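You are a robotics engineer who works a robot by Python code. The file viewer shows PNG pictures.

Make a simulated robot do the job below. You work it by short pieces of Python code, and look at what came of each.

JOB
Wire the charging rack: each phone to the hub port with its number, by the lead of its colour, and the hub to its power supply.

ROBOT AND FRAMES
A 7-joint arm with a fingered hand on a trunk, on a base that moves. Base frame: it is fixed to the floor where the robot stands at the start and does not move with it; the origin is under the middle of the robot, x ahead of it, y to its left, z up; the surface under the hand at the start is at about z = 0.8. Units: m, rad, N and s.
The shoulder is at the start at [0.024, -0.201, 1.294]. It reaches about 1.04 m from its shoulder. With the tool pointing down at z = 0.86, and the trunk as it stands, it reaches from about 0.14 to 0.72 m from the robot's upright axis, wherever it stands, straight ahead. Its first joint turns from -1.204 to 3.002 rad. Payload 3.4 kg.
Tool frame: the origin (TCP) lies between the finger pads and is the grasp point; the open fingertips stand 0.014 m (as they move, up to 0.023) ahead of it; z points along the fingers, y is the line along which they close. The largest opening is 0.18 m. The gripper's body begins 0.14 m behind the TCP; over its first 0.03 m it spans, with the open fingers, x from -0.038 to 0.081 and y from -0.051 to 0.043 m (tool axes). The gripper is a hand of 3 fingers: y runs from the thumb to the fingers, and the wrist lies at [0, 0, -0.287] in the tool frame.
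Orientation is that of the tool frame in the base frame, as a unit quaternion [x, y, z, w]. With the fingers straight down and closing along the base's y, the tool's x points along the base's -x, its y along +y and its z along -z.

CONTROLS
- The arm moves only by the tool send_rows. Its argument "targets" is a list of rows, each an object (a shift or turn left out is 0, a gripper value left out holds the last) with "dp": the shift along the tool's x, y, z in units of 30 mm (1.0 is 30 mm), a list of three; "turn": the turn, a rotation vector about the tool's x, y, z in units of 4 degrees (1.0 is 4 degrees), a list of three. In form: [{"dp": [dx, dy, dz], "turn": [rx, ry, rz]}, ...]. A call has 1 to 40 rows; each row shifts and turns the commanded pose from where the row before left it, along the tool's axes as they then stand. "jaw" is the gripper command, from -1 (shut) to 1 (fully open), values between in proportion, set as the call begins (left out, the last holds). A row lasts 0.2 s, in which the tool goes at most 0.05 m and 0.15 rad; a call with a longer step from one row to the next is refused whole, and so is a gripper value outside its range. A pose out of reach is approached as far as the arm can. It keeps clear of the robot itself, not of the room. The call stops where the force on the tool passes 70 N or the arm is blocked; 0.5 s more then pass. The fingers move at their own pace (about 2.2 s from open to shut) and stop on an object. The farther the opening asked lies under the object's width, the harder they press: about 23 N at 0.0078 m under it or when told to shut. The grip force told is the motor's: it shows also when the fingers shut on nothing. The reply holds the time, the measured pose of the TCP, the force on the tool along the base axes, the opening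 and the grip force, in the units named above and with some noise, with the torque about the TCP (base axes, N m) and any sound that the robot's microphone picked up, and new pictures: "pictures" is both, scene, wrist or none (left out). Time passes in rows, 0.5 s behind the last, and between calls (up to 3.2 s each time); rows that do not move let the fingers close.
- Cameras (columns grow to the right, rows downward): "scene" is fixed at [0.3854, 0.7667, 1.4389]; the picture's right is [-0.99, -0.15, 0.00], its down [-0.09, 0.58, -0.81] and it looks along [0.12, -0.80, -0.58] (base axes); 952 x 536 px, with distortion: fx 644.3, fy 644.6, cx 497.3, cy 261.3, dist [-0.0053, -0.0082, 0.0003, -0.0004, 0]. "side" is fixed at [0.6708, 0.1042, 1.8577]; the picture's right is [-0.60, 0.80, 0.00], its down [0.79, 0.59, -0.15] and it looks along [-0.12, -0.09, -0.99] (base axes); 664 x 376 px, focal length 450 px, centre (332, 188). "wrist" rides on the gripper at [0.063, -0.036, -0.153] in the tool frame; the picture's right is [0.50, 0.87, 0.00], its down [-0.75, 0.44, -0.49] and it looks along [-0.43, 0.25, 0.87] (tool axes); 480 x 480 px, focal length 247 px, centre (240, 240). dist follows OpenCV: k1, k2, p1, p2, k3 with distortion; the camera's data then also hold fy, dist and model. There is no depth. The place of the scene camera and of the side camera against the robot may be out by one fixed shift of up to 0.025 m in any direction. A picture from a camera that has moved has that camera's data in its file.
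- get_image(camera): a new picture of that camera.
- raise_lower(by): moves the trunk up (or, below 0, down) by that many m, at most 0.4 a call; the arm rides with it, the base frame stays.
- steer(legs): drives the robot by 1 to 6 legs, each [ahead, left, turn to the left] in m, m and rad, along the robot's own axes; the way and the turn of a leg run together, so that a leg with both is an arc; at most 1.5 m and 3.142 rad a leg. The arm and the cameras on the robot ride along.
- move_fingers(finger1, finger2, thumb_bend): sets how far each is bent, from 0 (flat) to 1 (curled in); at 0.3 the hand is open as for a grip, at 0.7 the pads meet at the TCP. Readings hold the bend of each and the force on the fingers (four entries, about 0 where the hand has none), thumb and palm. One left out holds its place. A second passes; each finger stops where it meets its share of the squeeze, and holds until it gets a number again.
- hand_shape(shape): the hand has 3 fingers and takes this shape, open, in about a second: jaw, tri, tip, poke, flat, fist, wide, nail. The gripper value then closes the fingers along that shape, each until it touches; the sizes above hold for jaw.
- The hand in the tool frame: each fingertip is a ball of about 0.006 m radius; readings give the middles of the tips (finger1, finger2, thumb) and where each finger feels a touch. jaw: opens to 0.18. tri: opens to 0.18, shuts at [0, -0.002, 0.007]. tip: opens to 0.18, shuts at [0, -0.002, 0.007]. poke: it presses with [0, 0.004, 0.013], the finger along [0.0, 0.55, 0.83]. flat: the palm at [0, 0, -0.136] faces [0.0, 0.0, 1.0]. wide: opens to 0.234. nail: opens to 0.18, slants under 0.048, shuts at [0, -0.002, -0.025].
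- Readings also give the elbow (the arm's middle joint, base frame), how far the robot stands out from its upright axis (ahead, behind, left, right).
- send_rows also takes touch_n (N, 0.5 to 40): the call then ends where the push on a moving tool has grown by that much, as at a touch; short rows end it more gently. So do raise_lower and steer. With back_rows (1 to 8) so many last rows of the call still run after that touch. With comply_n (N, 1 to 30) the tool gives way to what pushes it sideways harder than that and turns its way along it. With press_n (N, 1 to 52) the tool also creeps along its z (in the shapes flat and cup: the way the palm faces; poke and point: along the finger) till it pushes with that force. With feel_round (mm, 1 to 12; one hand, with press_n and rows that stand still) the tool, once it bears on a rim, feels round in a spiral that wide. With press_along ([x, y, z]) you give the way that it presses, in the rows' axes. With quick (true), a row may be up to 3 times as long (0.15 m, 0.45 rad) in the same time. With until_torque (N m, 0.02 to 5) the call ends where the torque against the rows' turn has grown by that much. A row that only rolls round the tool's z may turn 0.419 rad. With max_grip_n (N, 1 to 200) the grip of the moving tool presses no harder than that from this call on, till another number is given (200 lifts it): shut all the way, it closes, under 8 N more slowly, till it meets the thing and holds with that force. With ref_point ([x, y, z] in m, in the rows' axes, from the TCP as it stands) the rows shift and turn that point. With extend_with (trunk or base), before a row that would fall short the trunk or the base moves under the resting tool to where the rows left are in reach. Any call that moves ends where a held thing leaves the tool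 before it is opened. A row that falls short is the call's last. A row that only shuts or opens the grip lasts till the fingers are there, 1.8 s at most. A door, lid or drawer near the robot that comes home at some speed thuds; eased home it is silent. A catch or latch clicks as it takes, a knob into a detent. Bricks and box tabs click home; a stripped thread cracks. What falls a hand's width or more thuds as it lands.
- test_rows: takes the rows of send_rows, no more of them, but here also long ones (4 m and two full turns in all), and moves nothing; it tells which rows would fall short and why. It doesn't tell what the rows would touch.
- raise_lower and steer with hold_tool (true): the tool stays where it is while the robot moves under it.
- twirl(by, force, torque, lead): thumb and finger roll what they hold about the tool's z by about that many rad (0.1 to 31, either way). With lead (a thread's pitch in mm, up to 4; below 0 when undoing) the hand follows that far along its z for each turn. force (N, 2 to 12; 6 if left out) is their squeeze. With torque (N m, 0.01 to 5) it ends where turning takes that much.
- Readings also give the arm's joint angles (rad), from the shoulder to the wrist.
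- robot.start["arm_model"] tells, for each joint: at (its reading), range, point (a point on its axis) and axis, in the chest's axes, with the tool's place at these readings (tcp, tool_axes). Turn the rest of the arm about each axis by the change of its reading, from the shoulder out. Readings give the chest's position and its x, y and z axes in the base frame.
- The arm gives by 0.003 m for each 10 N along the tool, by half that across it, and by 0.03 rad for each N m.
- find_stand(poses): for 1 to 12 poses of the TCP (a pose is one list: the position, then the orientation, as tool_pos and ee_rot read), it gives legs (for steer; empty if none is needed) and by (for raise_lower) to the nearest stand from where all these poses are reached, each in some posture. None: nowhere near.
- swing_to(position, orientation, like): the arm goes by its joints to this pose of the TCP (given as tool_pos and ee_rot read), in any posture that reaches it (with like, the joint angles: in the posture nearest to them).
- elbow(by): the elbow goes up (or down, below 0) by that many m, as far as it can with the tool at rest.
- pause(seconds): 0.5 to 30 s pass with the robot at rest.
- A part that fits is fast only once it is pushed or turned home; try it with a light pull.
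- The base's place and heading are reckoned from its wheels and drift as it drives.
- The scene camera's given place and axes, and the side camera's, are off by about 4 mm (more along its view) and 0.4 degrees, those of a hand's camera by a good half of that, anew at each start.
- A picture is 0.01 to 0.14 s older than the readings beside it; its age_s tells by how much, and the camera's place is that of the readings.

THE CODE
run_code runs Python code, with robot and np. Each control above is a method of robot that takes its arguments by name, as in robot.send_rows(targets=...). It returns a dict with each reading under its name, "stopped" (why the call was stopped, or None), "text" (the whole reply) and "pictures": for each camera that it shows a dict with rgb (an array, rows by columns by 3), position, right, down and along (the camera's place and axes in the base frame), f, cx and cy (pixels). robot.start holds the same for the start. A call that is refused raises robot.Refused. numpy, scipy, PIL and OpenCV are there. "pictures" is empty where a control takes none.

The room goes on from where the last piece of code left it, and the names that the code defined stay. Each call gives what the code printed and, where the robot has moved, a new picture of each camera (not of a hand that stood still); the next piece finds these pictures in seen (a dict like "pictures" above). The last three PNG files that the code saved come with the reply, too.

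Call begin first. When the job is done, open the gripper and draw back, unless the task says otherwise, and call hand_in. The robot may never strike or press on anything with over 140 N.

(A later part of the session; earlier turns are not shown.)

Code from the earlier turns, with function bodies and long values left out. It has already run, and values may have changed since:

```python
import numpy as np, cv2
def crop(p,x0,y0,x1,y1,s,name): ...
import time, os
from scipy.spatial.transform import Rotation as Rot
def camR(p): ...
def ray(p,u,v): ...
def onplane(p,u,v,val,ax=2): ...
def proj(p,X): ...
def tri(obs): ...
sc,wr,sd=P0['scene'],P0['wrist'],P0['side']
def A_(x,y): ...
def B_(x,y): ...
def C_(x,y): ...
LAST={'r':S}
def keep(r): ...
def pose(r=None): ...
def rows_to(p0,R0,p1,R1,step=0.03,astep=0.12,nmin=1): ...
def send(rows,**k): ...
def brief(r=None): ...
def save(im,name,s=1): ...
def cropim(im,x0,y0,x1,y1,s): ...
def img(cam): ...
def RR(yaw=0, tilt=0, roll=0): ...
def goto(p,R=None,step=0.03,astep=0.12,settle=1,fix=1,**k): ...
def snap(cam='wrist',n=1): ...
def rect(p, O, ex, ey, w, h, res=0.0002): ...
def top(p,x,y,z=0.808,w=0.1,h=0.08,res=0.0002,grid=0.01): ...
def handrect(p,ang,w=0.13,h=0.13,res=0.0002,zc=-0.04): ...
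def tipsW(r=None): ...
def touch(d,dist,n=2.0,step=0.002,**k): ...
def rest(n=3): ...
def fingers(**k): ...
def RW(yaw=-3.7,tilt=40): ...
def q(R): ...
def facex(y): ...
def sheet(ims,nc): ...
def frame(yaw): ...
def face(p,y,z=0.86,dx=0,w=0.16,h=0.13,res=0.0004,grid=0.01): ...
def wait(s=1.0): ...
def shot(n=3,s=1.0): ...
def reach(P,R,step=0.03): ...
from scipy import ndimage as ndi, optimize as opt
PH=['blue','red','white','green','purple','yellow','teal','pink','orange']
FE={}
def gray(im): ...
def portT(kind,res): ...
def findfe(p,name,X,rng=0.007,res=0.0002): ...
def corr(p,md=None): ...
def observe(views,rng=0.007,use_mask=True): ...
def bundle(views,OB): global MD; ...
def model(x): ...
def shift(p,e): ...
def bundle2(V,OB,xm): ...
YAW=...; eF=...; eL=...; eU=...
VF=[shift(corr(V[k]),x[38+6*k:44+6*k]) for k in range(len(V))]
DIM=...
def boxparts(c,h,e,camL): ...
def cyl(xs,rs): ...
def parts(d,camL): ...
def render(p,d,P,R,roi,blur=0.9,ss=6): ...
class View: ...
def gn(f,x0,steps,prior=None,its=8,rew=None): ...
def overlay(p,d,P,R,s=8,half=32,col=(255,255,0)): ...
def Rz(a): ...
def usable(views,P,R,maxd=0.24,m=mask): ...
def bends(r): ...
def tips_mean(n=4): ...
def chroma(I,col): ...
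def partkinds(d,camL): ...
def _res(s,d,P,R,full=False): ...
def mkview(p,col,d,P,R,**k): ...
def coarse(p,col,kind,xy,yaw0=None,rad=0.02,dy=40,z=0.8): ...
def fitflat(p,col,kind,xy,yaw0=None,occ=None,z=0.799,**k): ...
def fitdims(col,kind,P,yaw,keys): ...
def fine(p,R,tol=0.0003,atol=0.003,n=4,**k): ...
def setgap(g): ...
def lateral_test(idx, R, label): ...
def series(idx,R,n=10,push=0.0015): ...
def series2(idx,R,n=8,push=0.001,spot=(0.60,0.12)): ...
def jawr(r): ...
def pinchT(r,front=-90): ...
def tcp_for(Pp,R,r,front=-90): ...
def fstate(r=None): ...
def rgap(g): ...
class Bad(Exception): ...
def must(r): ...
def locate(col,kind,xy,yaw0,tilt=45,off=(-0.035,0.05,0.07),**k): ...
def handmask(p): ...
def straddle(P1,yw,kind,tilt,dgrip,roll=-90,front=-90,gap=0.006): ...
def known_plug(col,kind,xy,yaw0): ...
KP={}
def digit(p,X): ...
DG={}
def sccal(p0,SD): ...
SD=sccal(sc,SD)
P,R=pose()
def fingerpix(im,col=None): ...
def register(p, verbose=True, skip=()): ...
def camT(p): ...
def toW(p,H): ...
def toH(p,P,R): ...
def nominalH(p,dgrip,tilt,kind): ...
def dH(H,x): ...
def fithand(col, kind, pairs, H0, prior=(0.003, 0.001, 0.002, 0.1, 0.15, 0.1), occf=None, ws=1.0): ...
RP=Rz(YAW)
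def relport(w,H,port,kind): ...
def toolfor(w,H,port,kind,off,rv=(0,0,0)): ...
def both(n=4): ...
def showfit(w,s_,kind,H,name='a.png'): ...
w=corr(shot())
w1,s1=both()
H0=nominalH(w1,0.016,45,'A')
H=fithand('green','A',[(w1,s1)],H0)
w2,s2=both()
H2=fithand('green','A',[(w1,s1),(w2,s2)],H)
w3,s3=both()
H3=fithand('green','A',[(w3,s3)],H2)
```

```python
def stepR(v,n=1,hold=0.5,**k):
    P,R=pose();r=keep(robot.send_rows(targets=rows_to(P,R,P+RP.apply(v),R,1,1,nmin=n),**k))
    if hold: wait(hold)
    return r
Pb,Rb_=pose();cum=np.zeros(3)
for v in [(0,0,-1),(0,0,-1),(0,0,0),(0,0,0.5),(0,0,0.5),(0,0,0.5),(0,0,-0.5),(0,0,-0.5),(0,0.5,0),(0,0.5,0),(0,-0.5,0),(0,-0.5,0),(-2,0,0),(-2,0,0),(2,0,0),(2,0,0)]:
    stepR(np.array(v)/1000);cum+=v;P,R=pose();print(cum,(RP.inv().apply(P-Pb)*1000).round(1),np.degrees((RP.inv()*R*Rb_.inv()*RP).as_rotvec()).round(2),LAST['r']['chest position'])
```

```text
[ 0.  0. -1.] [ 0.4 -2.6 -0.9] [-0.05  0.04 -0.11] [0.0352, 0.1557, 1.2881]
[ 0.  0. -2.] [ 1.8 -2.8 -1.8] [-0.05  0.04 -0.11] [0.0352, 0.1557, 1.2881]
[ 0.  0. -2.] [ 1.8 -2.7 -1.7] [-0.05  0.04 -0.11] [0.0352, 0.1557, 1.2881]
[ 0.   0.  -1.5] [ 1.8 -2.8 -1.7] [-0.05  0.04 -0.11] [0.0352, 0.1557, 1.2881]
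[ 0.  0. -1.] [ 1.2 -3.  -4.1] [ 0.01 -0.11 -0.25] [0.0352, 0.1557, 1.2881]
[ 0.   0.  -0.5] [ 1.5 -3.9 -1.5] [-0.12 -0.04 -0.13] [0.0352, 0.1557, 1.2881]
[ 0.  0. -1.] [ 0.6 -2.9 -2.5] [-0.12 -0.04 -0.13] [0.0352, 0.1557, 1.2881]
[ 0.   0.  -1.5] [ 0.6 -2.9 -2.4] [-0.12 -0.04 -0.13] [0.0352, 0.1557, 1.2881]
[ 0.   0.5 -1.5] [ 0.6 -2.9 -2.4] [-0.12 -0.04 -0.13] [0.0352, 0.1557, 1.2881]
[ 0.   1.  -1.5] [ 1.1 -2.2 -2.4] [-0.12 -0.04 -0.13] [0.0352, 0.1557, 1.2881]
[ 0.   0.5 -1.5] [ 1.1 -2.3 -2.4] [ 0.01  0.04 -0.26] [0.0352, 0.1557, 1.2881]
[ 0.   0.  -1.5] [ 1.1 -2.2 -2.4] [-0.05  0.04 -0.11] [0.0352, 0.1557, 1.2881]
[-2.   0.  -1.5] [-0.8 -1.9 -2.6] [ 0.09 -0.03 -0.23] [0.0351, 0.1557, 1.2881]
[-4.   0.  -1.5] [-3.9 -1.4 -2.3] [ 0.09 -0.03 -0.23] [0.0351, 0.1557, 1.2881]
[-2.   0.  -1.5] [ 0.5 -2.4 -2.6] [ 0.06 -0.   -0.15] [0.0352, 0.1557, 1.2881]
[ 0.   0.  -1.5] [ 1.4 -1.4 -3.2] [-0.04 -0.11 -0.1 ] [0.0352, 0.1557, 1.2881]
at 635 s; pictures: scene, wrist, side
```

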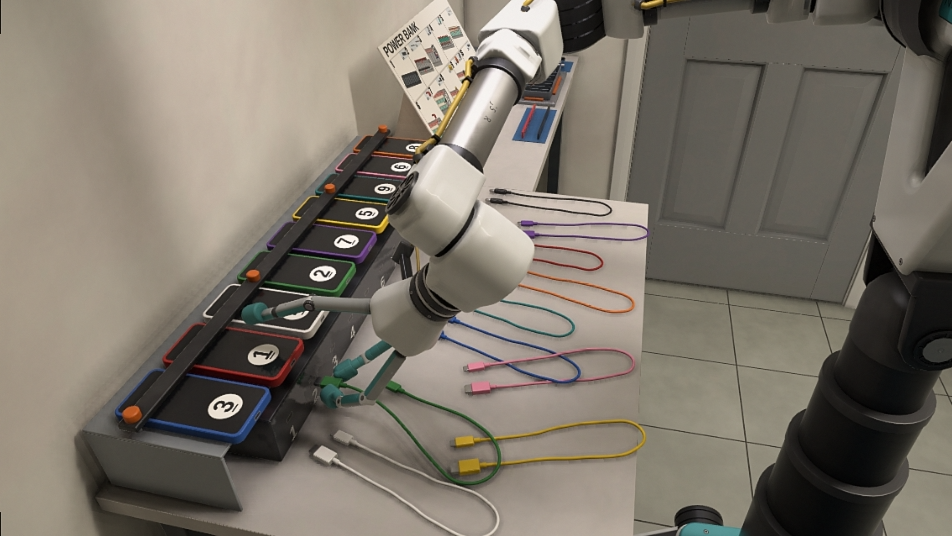

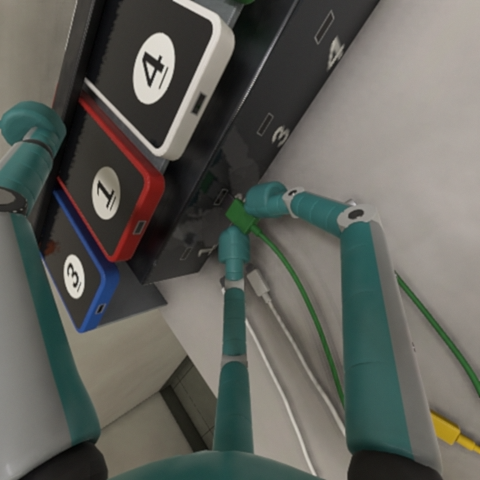

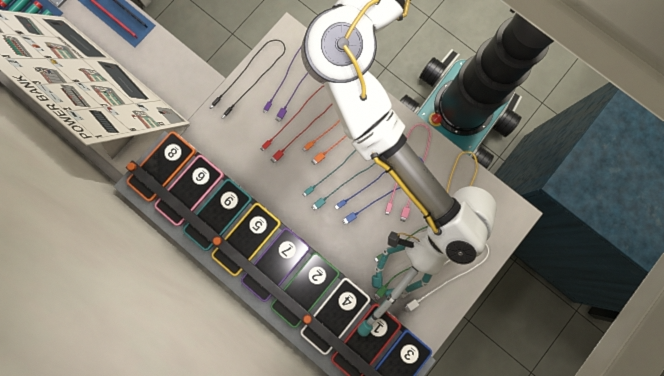

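```python
def nosepos(w,H,port,kind):
    P,R=toW(w,H);return RP.inv().apply(P+R.apply([DIM[kind]['Ls'],0,0])-FE[port])
def look(H,port,kind,n=2,s=0.5):
    w=register(corr(shot(n,s)),False);return w,nosepos(w,H,port,kind)
stepR([-0.002,0,0]);w,o0=look(H2,'h2','A');Pb=pose()[0];cum=np.zeros(3);print(o0*1000);t0=time.time()
for v in [(0,0,0),(0,0,0.5),(0,0,0.5),(0,0,0.5),(0,0,0.5),(0,0,-0.5),(0,0,-0.5),(0,0.5,0),(0,0.5,0),(0,0.5,0),(0,0.5,0),(0,-0.5,0),(0,-0.5,0),(-2,0,0),(-2,0,0),(2,0,0),(2,0,0)]:
    stepR(np.array(v)/1000,hold=0);cum+=v;w,o=look(H2,'h2','A');print(cum,'read',(RP.inv().apply(pose()[0]-Pb)*1000).round(1),'seen',((o-o0)*1000).round(2))
print(time.time()-t0)
```

```text
[-7.1557 -0.6374 -0.8953]
[0. 0. 0.] read [ 0.1 -0.1  0.1] seen [ 0.07 -0.07  0.03]
[0.  0.  0.5] read [-0.5 -0.7  0.2] seen [-1.05 -0.36 -0.11]
[0. 0. 1.] read [ 0.  -0.1  2.1] seen [-0.19 -0.15  0.86]
[0.  0.  1.5] read [ 0.  -0.1  2.1] seen [-0.22 -0.15  0.81]
[0. 0. 2.] read [ 0.5 -1.2  2.9] seen [-0.35 -0.18  1.72]
[0.  0.  1.5] read [ 1.4 -1.7  1.8] seen [ 0.42 -0.97  1.47]
[0. 0. 1.] read [ 0.2 -0.6  1.4] seen [ 0.18 -0.93  0.31]
[0.  0.5 1. ] read [0.9 0.1 1.4] seen [-0.15  0.09  1.26]
[0. 1. 1.] read [-0.4  0.1  0.9] seen [-0.57  1.12  1.16]
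[0.  1.5 1. ] read [-0.4 -0.   0.9] seen [-0.52  1.05  1.16]
[0. 2. 1.] read [-0.6  1.7  2.9] seen [-0.65  2.13  1.08]
[0.  1.5 1. ] read [-0.6  1.6  2.9] seen [-0.61  2.05  1.13]
[0. 1. 1.] read [0.4 1.2 2.5] seen [-0.55  1.06  1.68]
[-2.  1.  1.] read [-0.8 -0.2 -0.4] seen [-2.04  0.91  0.47]
[-4.  1.  1.] read [-5.2  1.9  3.6] seen [-4.46  1.52  1.34]
[-2.  1.  1.] read [-0.3  0.6  2.2] seen [-1.74  0.76  1.27]
[0. 1. 1.] read [-0.1  1.9  1.8] seen [-0.26  2.25  1.18]
54.644535541534424
at 653 s; pictures: scene, wrist, side
```

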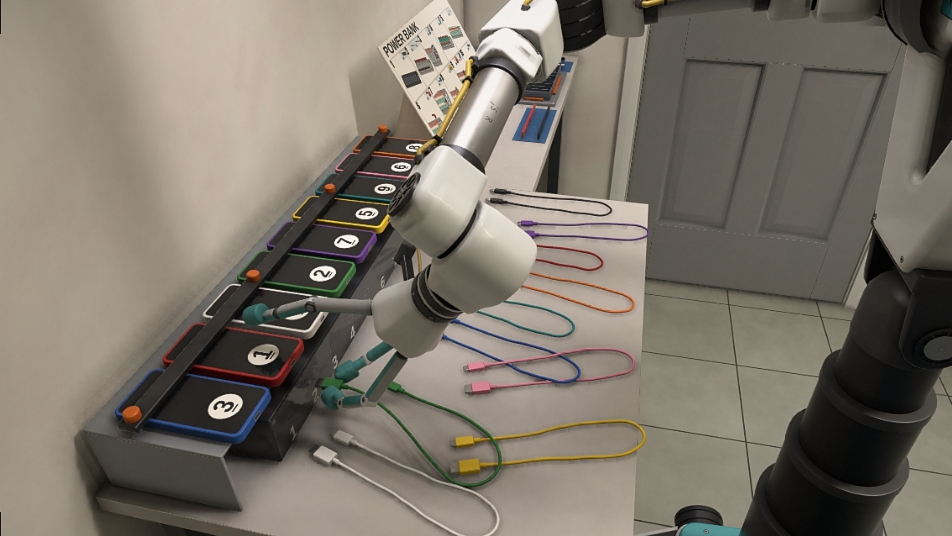

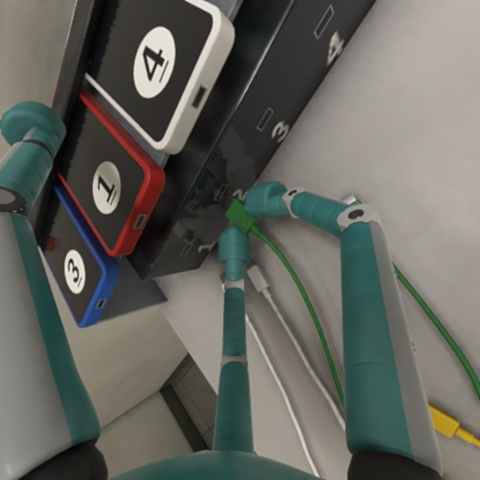

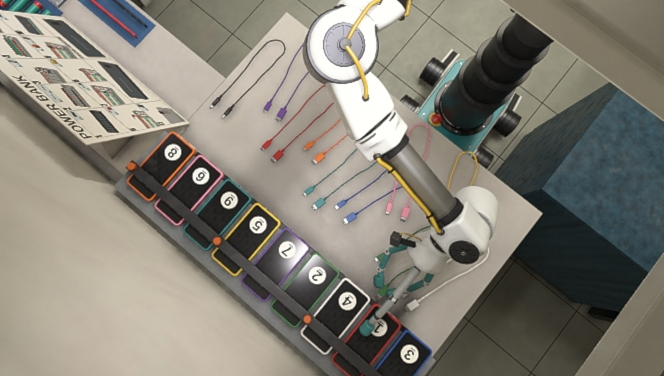

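```python
def mF(r=None):
    r=r or LAST['r'];return RP.inv().apply(r.get('mean force',r['force']))
stepR([0.004,-0.00045,-0.0003],n=2,hold=0);w,o=look(H2,'h2','A');print((o*1000).round(2),mF())
ims=[]
for i in range(8):
    r=stepR([0.001,0,0],hold=0);w,o=look(H2,'h2','A',s=0.8);F=mF();print((o*1000).round(2),F.round(1),end=' ');fstate()
    ims.append(overlay(w,DIM['A'],*toW(w,H2),5,36))
    if F[0]<-2.5: break
save(sheet(ims,4),'a.png')
```

```text
[-3.16  0.45  0.01] [ 0.2528  0.1344 -0.06  ]
[-2.14  0.61 -0.11] [-0.2  0.   0.1] tips [[12.8, 6.5, 6.2], [-11.7, 5.5, 5.8], [-0.2, -119.2, -3.3]] f 3.1 2.9 0.1 g 2.8 w 0.1101 F [-0.15, 0.04, 0.14] z 0.8523
[-1.11 -0.26 -0.23] [-0.1  0.  -0. ] tips [[12.8, 6.5, 6.2], [-11.7, 5.5, 5.8], [-0.2, -119.2, -3.3]] f 3.0 3.0 0.0 g 2.3 w 0.1101 F [-0.11, 0.02, -0.01] z 0.8516
[ 0.45  0.24 -0.17] [-1.6  0.1  0.2] tips [[12.8, 6.5, 6.2], [-11.7, 5.5, 5.8], [-0.2, -119.2, -3.3]] f 3.1 3.0 0.0 g 3.3 w 0.1106 F [-1.57, 0.17, 0.2] z 0.8511
[ 0.5   0.15 -0.11] [-1.6  0.1 -0. ] tips [[12.8, 6.5, 6.2], [-11.7, 5.5, 5.8], [-0.2, -119.2, -3.3]] f 3.1 3.0 0.0 g 3.2 w 0.1106 F [-1.57, 0.19, -0.02] z 0.8511
[0.84 0.37 0.01] [-1.9 -0.2  0.1] tips [[12.8, 6.5, 6.2], [-11.7, 5.5, 5.8], [-0.2, -119.2, -3.3]] f 3.1 3.0 0.0 g 3.2 w 0.1108 F [-1.93, -0.05, 0.09] z 0.8512
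[2.71 0.47 0.4 ] [-2.6 -0.1  0.2] tips [[13.6, 6.9, 5.2], [-11.6, 6.0, 5.7], [-0.2, -119.2, -3.3]] f 3.3 3.2 0.1 g 3.3 w 0.1115 F [-2.61, 0.08, 0.24] z 0.8525
at 662 s; pictures: scene, wrist, side, a.png
```

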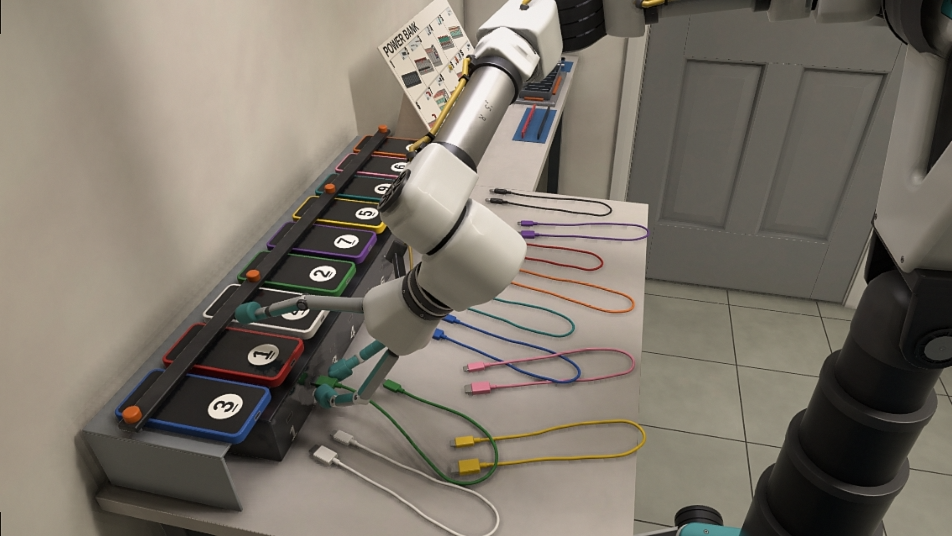

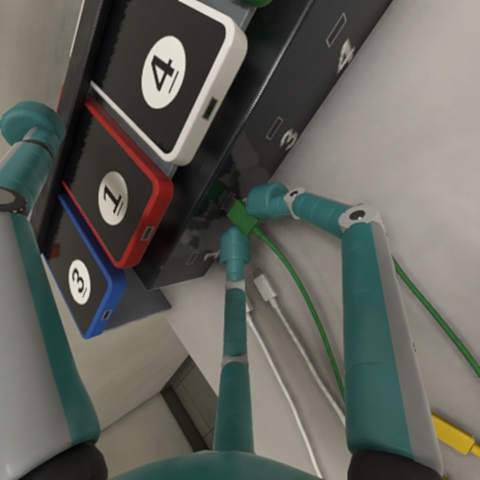

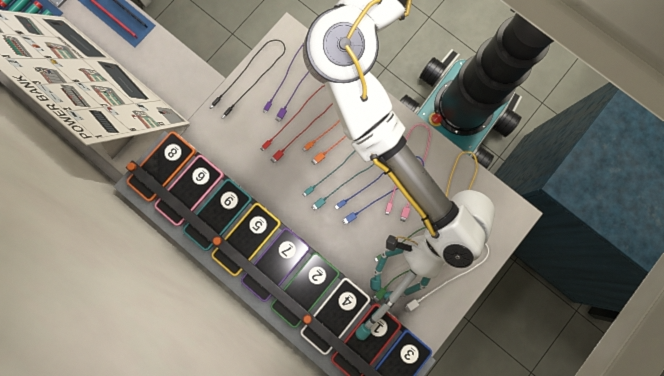

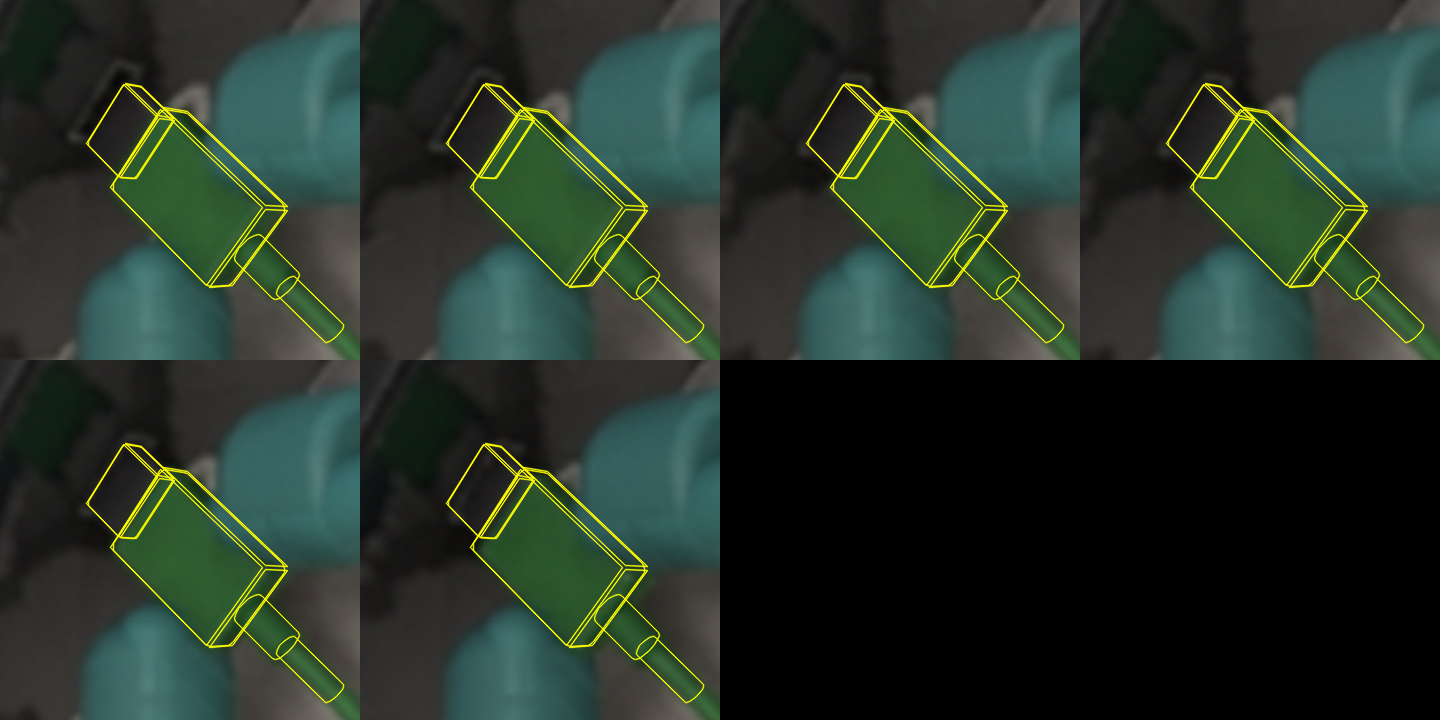

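```python
w4,s4=both(6);H4=fithand('green','A',[(w4,s4)],H2);relport(w4,H4,'h2','A');print(mF())
P,R=toW(w4,H4)
def plain(p,X,s=12,half=26,gam=0.7):
    c=np.round(proj(p,X)).astype(int);im=cropim(p['rgb'],c[0]-half,c[1]-half,c[0]+half,c[1]+half,s);return (255*(im/255.)**gam).astype(np.uint8)
save(np.hstack([plain(w4,P,14,24,0.55),plain(s4,P,21,16,0.55)]),'a.png')
```

```text
reg ['h1', 'h3', 'h4', 'pblue', 'Lblue', 'pred', 'Lred', 'pwhite', 'Lwhite'] shift mm [0.6 0.8 1.1] res px 0.20
in hand: d(f,l,u) mm [-1.7 -0.3  0.3] roll,pitch,yaw [-0.4 -2.4 -1.4] +- [0.13 0.14 0.22] [1.3 0.5 0.3] rms 3.1
nose to h2 (f,l,u) mm [1.   0.03 1.04] roll,pitch,yaw [-0.7 -2.4 -1.8]
[-2.9016 -0.0534  0.43  ]
at 663 s; pictures: scene, wrist, side, a.png
```

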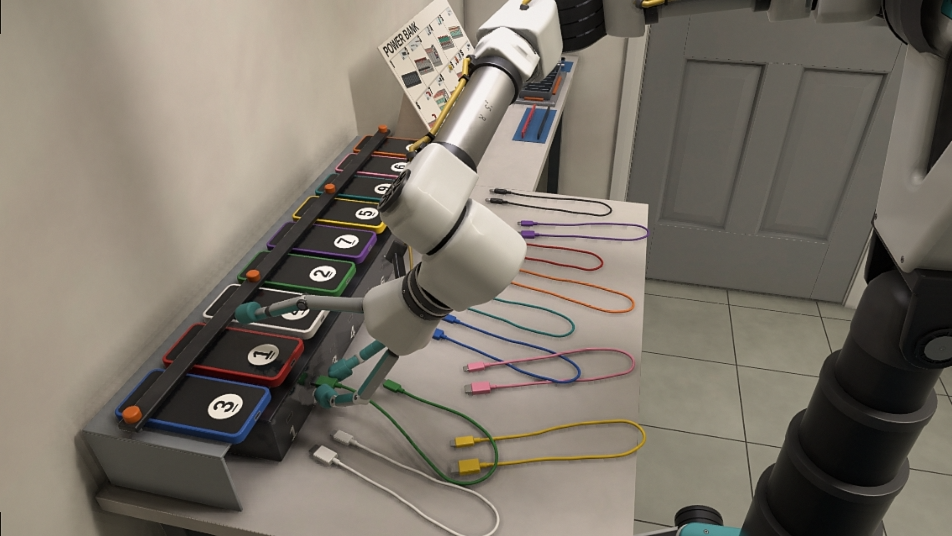

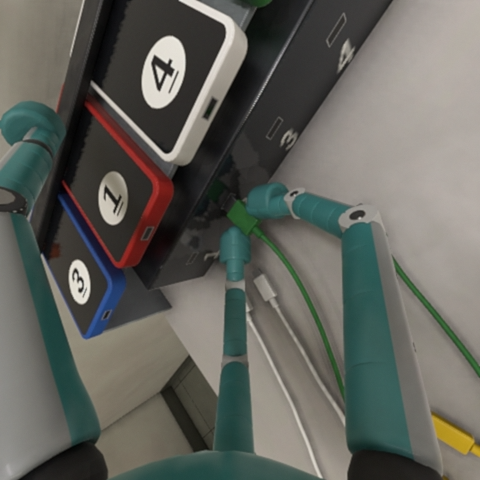

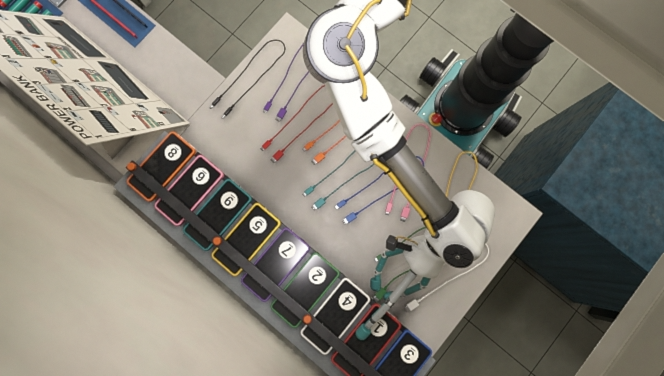

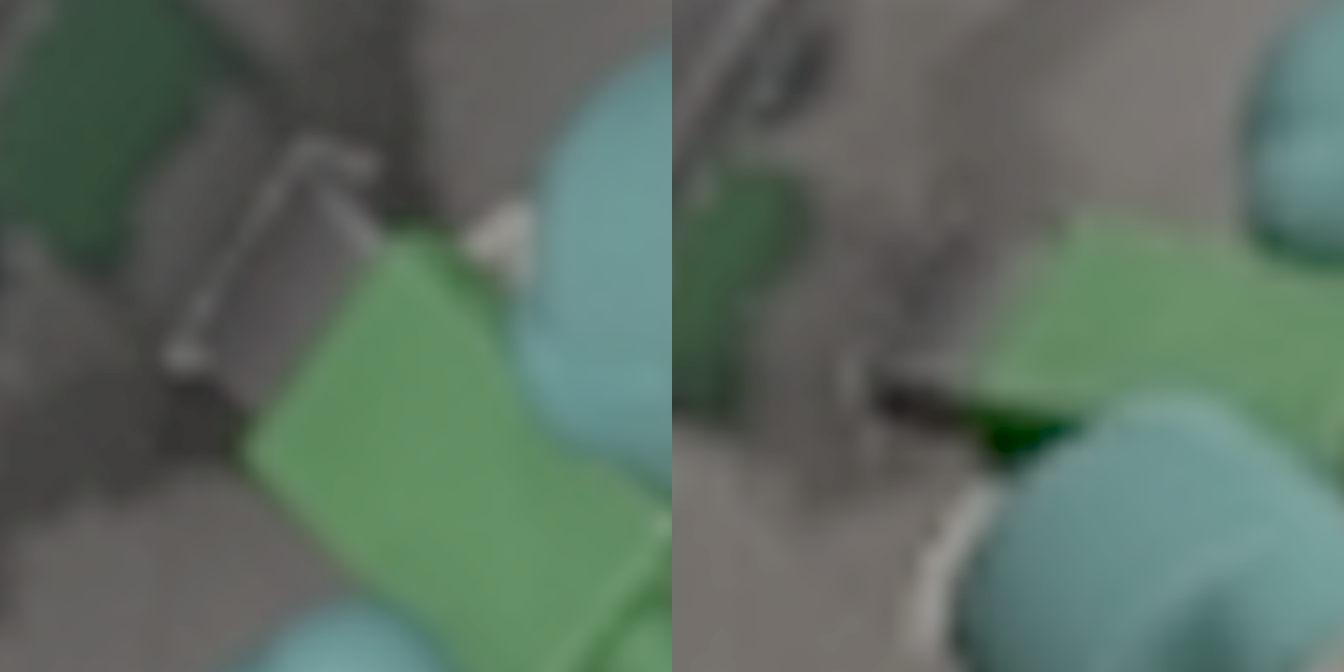

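```python
Hc=H4;ims=[]
for i in range(4):
    r=stepR([0.001,0,0],hold=0);print([l for l in r['text'].split('\n') if 'sound' in l or 'click' in l or 'heard' in l],end='')
    w,s_=both(3);F=mF();print('hand',(nosepos(w,H2,'h2','A')*1000).round(2),F.round(1),end=' ');fstate()
    Hc=fithand('green','A',[(w,s_)],Hc);relport(w,Hc,'h2','A')
    ims.append(plain(w,toW(w,H2)[0],8,28,0.55))
    if F[0]<-6 or r['stopped']: break
save(sheet(ims,4),'a.png')
```

```text
[]reg ['h1', 'h3', 'h4', 'pblue', 'Lblue', 'pred', 'Lred', 'pwhite', 'Lwhite'] shift mm [ 0.2  0.5 -0.5] res px 0.21
hand [3.5  0.18 0.74] [-3.2  0.1  0.5] tips [[13.6, 6.9, 5.2], [-11.6, 6.0, 5.7], [-0.2, -119.2, -3.3]] f 3.1 3.2 0.1 g 2.6 w 0.1116 F [-3.16, 0.3, 0.49] z 0.852
in hand: d(f,l,u) mm [-0.7 -0.   0.2] roll,pitch,yaw [ 0.1 -0.2  0.2] +- [0.11 0.14 0.23] [1.3 0.5 0.3] rms 3.1
nose to h2 (f,l,u) mm [ 1.07 -0.29  1.53] roll,pitch,yaw [-0.6 -2.5 -1.6]
[]reg ['h1', 'h3', 'h4', 'pblue', 'Lblue', 'pred', 'Lred', 'pwhite', 'Lwhite'] shift mm [-0.5  0.9  1.2] res px 0.25
hand [ 4.28 -0.59  0.44] [-2.9  0.1  0.1] tips [[13.6, 6.9, 5.2], [-11.6, 6.0, 5.7], [-0.2, -119.2, -3.3]] f 3.0 3.3 0.0 g 2.9 w 0.1116 F [-2.88, 0.29, 0.14] z 0.8515
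in hand: d(f,l,u) mm [-0.7  0.2  0.3] roll,pitch,yaw [-1.4 -1.1  1.2] +- [0.11 0.13 0.21] [1.4 0.5 0.3] rms 2.9
nose to h2 (f,l,u) mm [ 1.15 -0.6   1.71] roll,pitch,yaw [-2.  -3.6 -0.4]
[]reg ['h1', 'h3', 'h4', 'pblue', 'Lblue', 'pred', 'Lred', 'pwhite', 'Lwhite'] shift mm [0.2 0.3 0.9] res px 0.23
hand [ 5.01 -0.14  0.73] [-3.3  0.   0.3] tips [[13.6, 6.9, 5.2], [-11.6, 6.0, 5.7], [-0.2, -119.2, -3.3]] f 3.3 3.3 0.0 g 2.9 w 0.1116 F [-3.31, 0.22, 0.27] z 0.8535
in hand: d(f,l,u) mm [-0.5 -0.1 -0.4] roll,pitch,yaw [ 0.1  1.5 -0.7] +- [0.11 0.12 0.22] [1.3 0.5 0.3] rms 2.7
nose to h2 (f,l,u) mm [ 1.42 -0.41  1.3 ] roll,pitch,yaw [-1.9 -2.1 -1.1]
[]reg ['h1', 'h3', 'h4', 'pblue', 'Lblue', 'pred', 'Lred', 'pwhite', 'Lwhite'] shift mm [ 0.2  0.3 -0.1] res px 0.15
hand [ 6.97 -0.74 -0.27] [-0.4 -0.1  0. ] tips [[11.6, 6.5, 6.0], [-10.1, 5.6, 6.1], [0.5, -124.4, -5.7]] f 1.6 1.7 0.0 g 2.3 w 0.116 F [-0.38, -0.05, 0.0] z 0.851
in hand: d(f,l,u) mm [-3.1  0.1  1.5] roll,pitch,yaw [-1.2  0.2  1.4] +- [0.11 0.16 0.27] [1.5 0.5 0.3] rms 2.8
nose to h2 (f,l,u) mm [ 0.21 -0.6   1.61] roll,pitch,yaw [-3.1 -1.9  0.3]
at 669 s; pictures: scene, wrist, side, a.png
```

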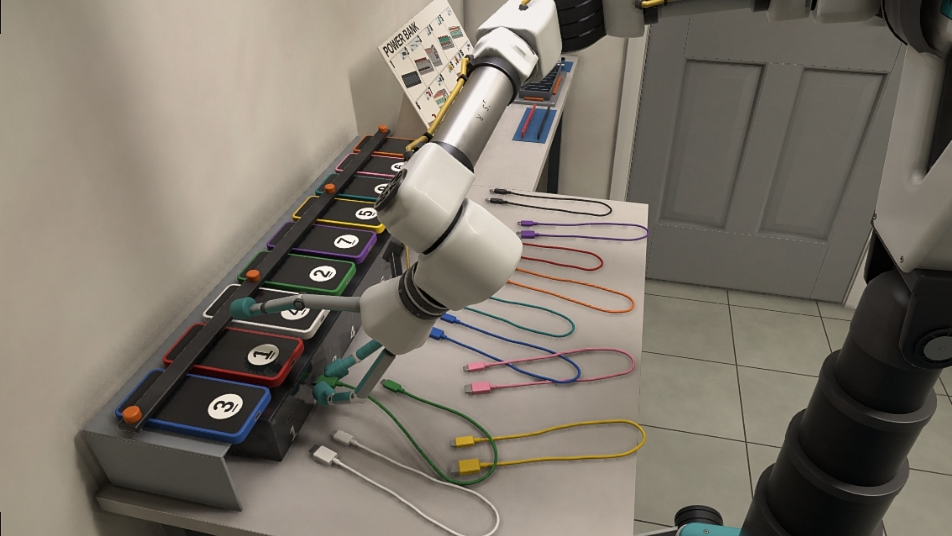

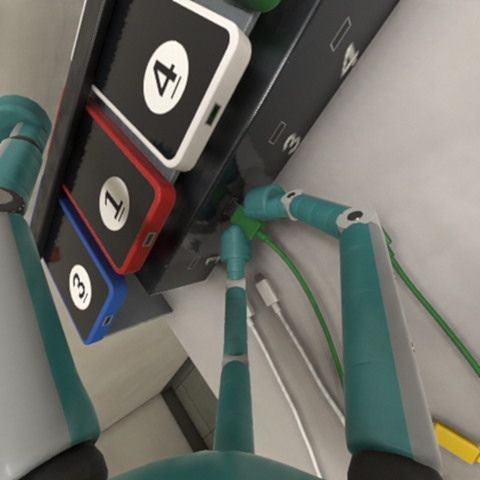

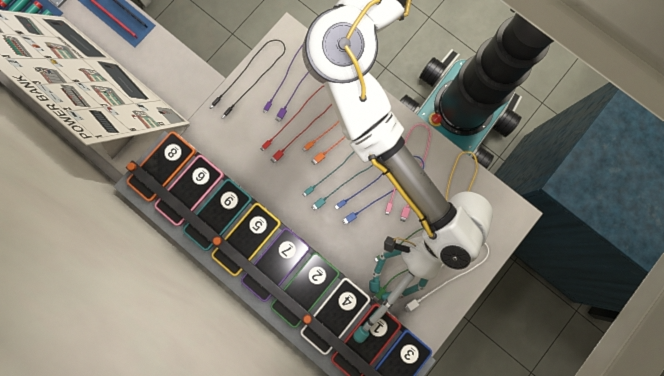

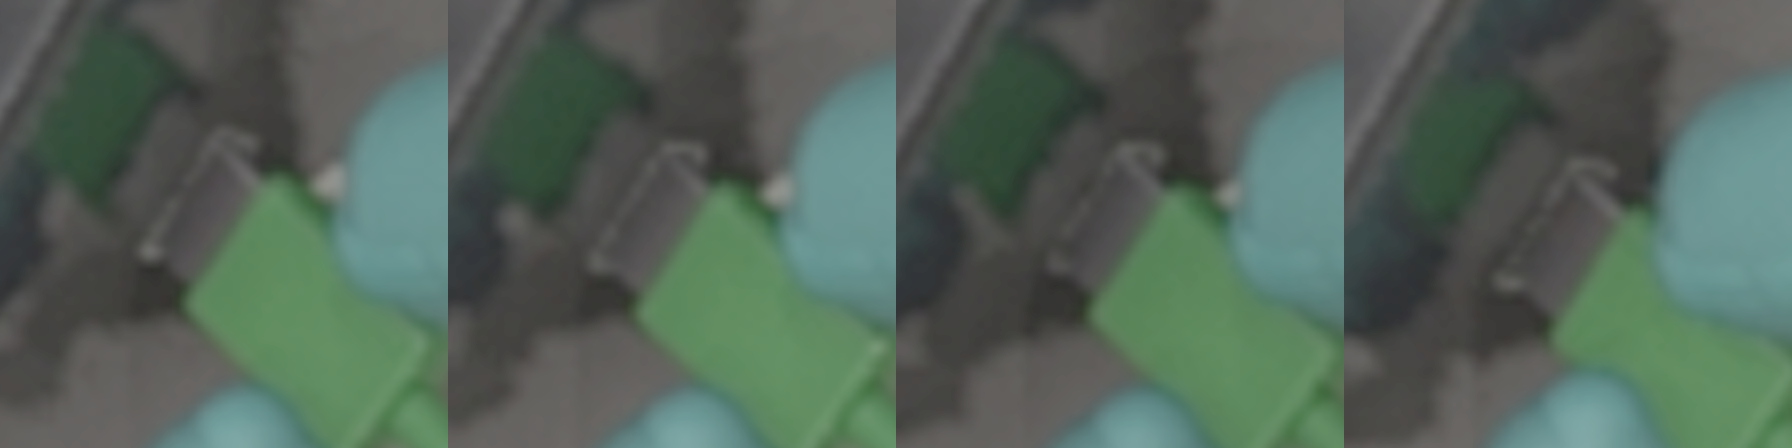

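```python
stepR([-0.004,0,0],n=2);fstate()
w5,s5=both(6);H5=fithand('green','A',[(w5,s5)],Hc);o,a=relport(w5,H5,'h2','A');showfit(w5,s5,'A',H5)
```

```text
tips [[10.8, 5.2, 6.3], [-10.1, 5.6, 6.1], [0.5, -124.4, -5.7]] f 1.7 1.7 0.0 g 1.5 w 0.1159 F [-0.25, -0.18, -0.18] z 0.851
reg ['h1', 'h3', 'h4', 'pblue', 'Lblue', 'pred', 'Lred', 'pwhite', 'Lwhite'] shift mm [ 0.6 -0.4 -0. ] res px 0.18
in hand: d(f,l,u) mm [ 0.5 -0.1  0.4] roll,pitch,yaw [-1.  -1.6 -0.9] +- [0.12 0.17 0.27] [1.6 0.6 0.4] rms 3.2
nose to h2 (f,l,u) mm [-3.97 -0.03  2.03] roll,pitch,yaw [-4.1 -3.6 -0.6]
at 671 s; pictures: scene, wrist, side, a.png
```

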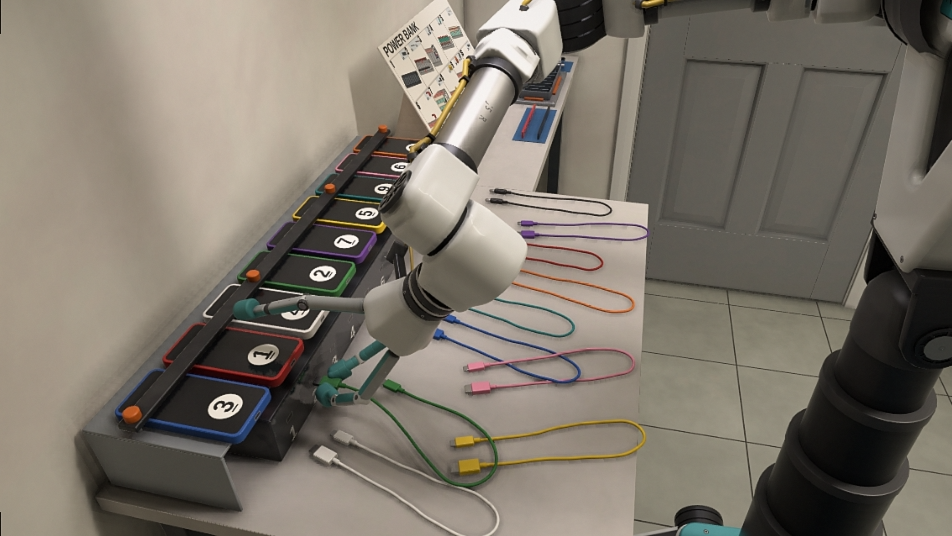

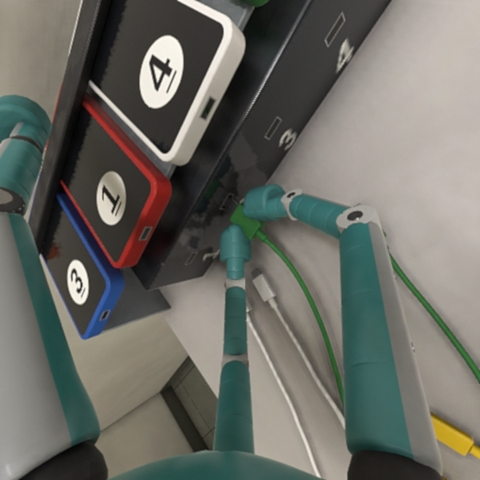

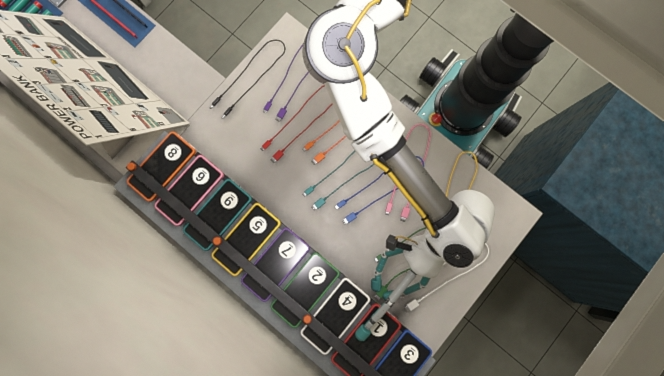

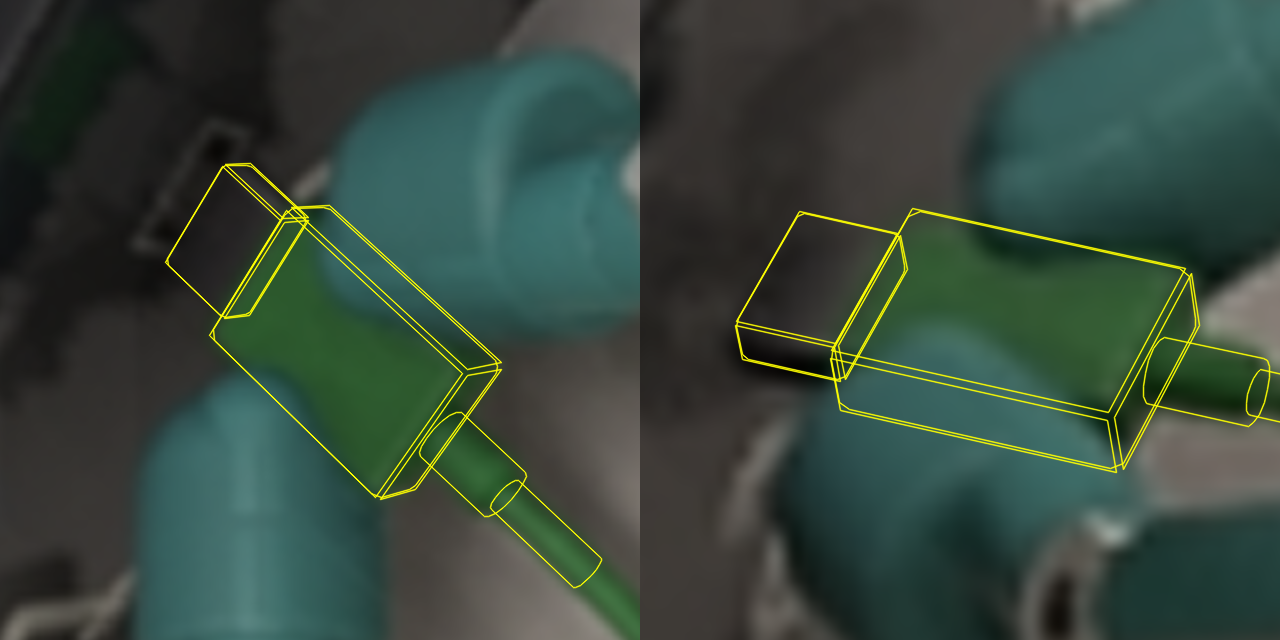

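```python
def turnN(w,H,kind,rv,v=(0,0,0),n=1):
    # turn about the nose (rack axes) and shift
    P,R=toW(w,H);N=P+R.apply([DIM[kind]['Ls'],0,0])-w.get('e',np.zeros(6))[:3];Pt,Rt=pose();dR=RP*Rot.from_rotvec(rv)*RP.inv()
    return keep(robot.send_rows(targets=rows_to(Pt,Rt,N+dR.apply(Pt-N)+RP.apply(v),dR*Rt,0.005,0.03,nmin=n)))
turnN(w5,H5,'A',np.radians([2,2,0]),[0.002,0,-0.0022],2)
def probe(H,port,kind,maxd=0.004,fl=0.6):
    wait(0.5);F0=mF(wait(1.0));n=0
    while True:
        stepR([0.0007,0,0],hold=0);n+=1;w,o=look(H,port,kind,s=0.9);F=mF()-F0;print('   ',(o*1000).round(2),F.round(2))
        if F[0]<-fl or o[0]>maxd or n>12: return w,o,F,n
w,o,F,n=probe(H5,'h2','A');ims=[plain(w,toW(w,H5)[0],10,28,0.55)];fstate()
if F[0]<-0.6:
    stepR([-0.0007*n,0,-0.0008],n=2)
    w,o,F,n=probe(H5,'h2','A');ims.append(plain(w,toW(w,H5)[0],10,28,0.55));fstate()
save(np.hstack(ims),'a.png')
```

```text
[-1.36 -0.51  0.11] [-0.07  0.31  0.29]
    [-0.78 -0.18 -0.06] [-0.48 -0.02  0.22]
    [-0.18 -0.01 -0.12] [-0.68 -0.1   0.48]
tips [[11.2, 5.9, 5.9], [-10.1, 5.6, 6.1], [0.5, -124.4, -5.7]] f 2.1 2.0 0.0 g 2.0 w 0.116 F [-0.73, -0.07, 0.38] z 0.8494
    [-1.67 -0.29 -1.23] [-0.06  0.12 -0.24]
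    [-0.95 -0.13 -1.32] [-0.54 -0.15  0.03]
    [-0.39  0.06 -1.38] [-0.68  0.25  0.39]
tips [[11.7, 5.9, 5.0], [-10.1, 5.6, 6.1], [0.5, -124.4, -5.7]] f 2.3 2.1 0.0 g 2.2 w 0.116 F [-0.5, 0.2, 0.42] z 0.8492
at 685 s; pictures: scene, wrist, side, a.png
```

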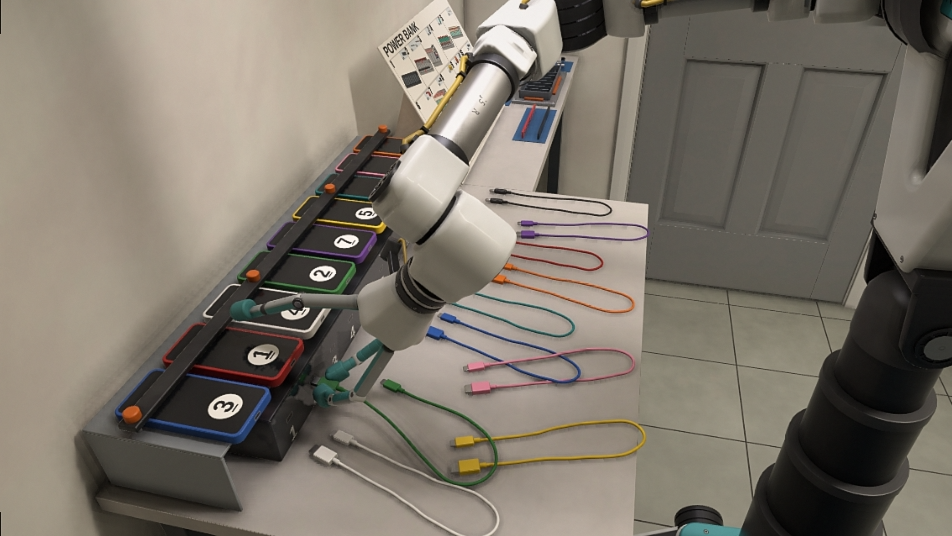

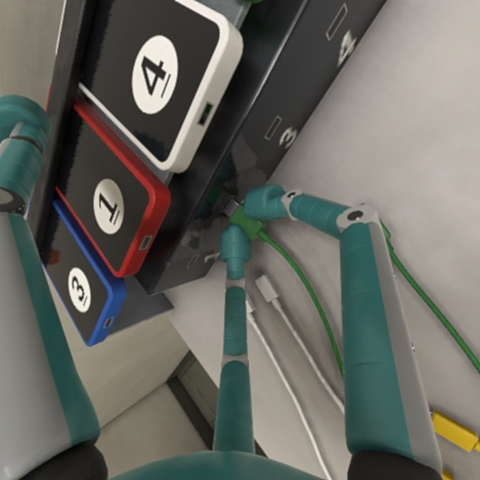

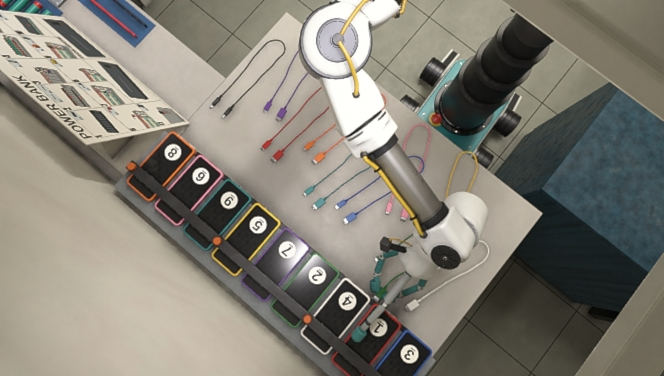

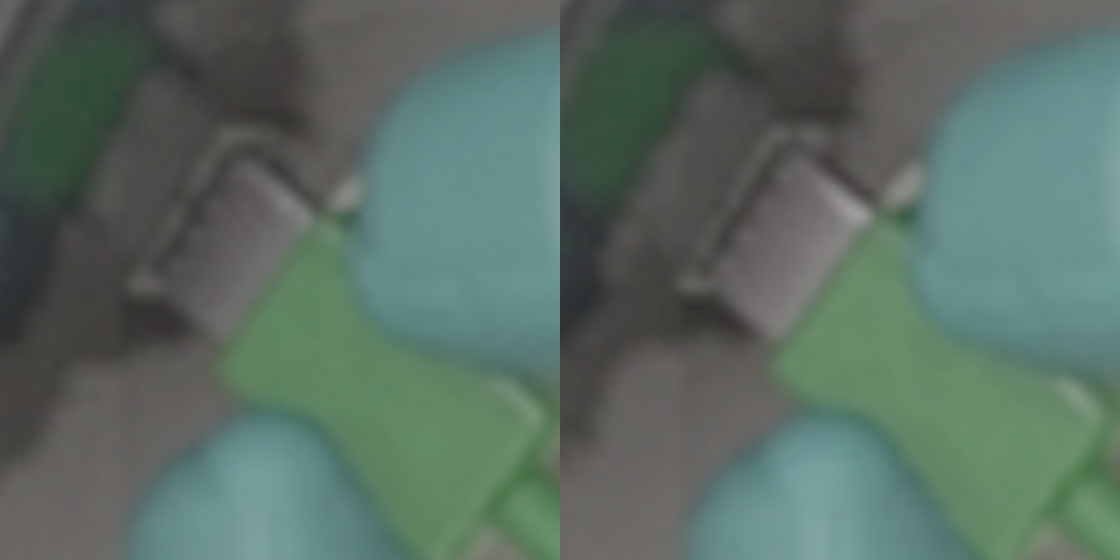

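```python
ims=[]
stepR([0.0005,0,0.0007],hold=0)
for v in [(0,0,0),(0,1.5,0),(0,1.5,0),(0,-3,0),(0,-1.5,0),(0,-1.5,0),(0,3,0)]:
    r=stepR(np.array(v)/1000,hold=0);w,o=look(H5,'h2','A',s=1.5,n=3);print(v,(o*1000).round(2),mF().round(2),LAST['r']['finger forces'][:2])
    ims.append((255*(rect(w,FE['h2']+[0,0,0.0022]-0.004*eF,-eL,-eF,0.036,0.036,0.0001)/255.)**0.55).astype(np.uint8))
save(sheet(ims,4),'a.png')
```

```text
(0, 0, 0) [ 0.38 -0.66 -0.32] [-1.21  0.42  0.23] [2.0, 2.4]
(0, 1.5, 0) [ 0.62  0.45 -0.26] [-1.26 -0.22 -0.01] [2.4, 2.0]
(0, 1.5, 0) [0.07 2.22 0.61] [-0.05 -0.96 -0.24] [2.4, 1.8]
(0, -3, 0) [ 0.53 -0.33  0.44] [-0.89  0.51  0.04] [1.8, 2.2]
(0, -1.5, 0) [ 0.42 -1.2   0.34] [-0.84  0.49 -0.24] [1.7, 2.3]
(0, -1.5, 0) [ 0.44 -3.08  0.23] [-0.81  0.97  0.06] [1.6, 2.6]
(0, 3, 0) [ 0.9  -0.12  0.22] [-1.19 -0.38  0.  ] [2.2, 1.9]
at 700 s; pictures: scene, wrist, side, a.png
```

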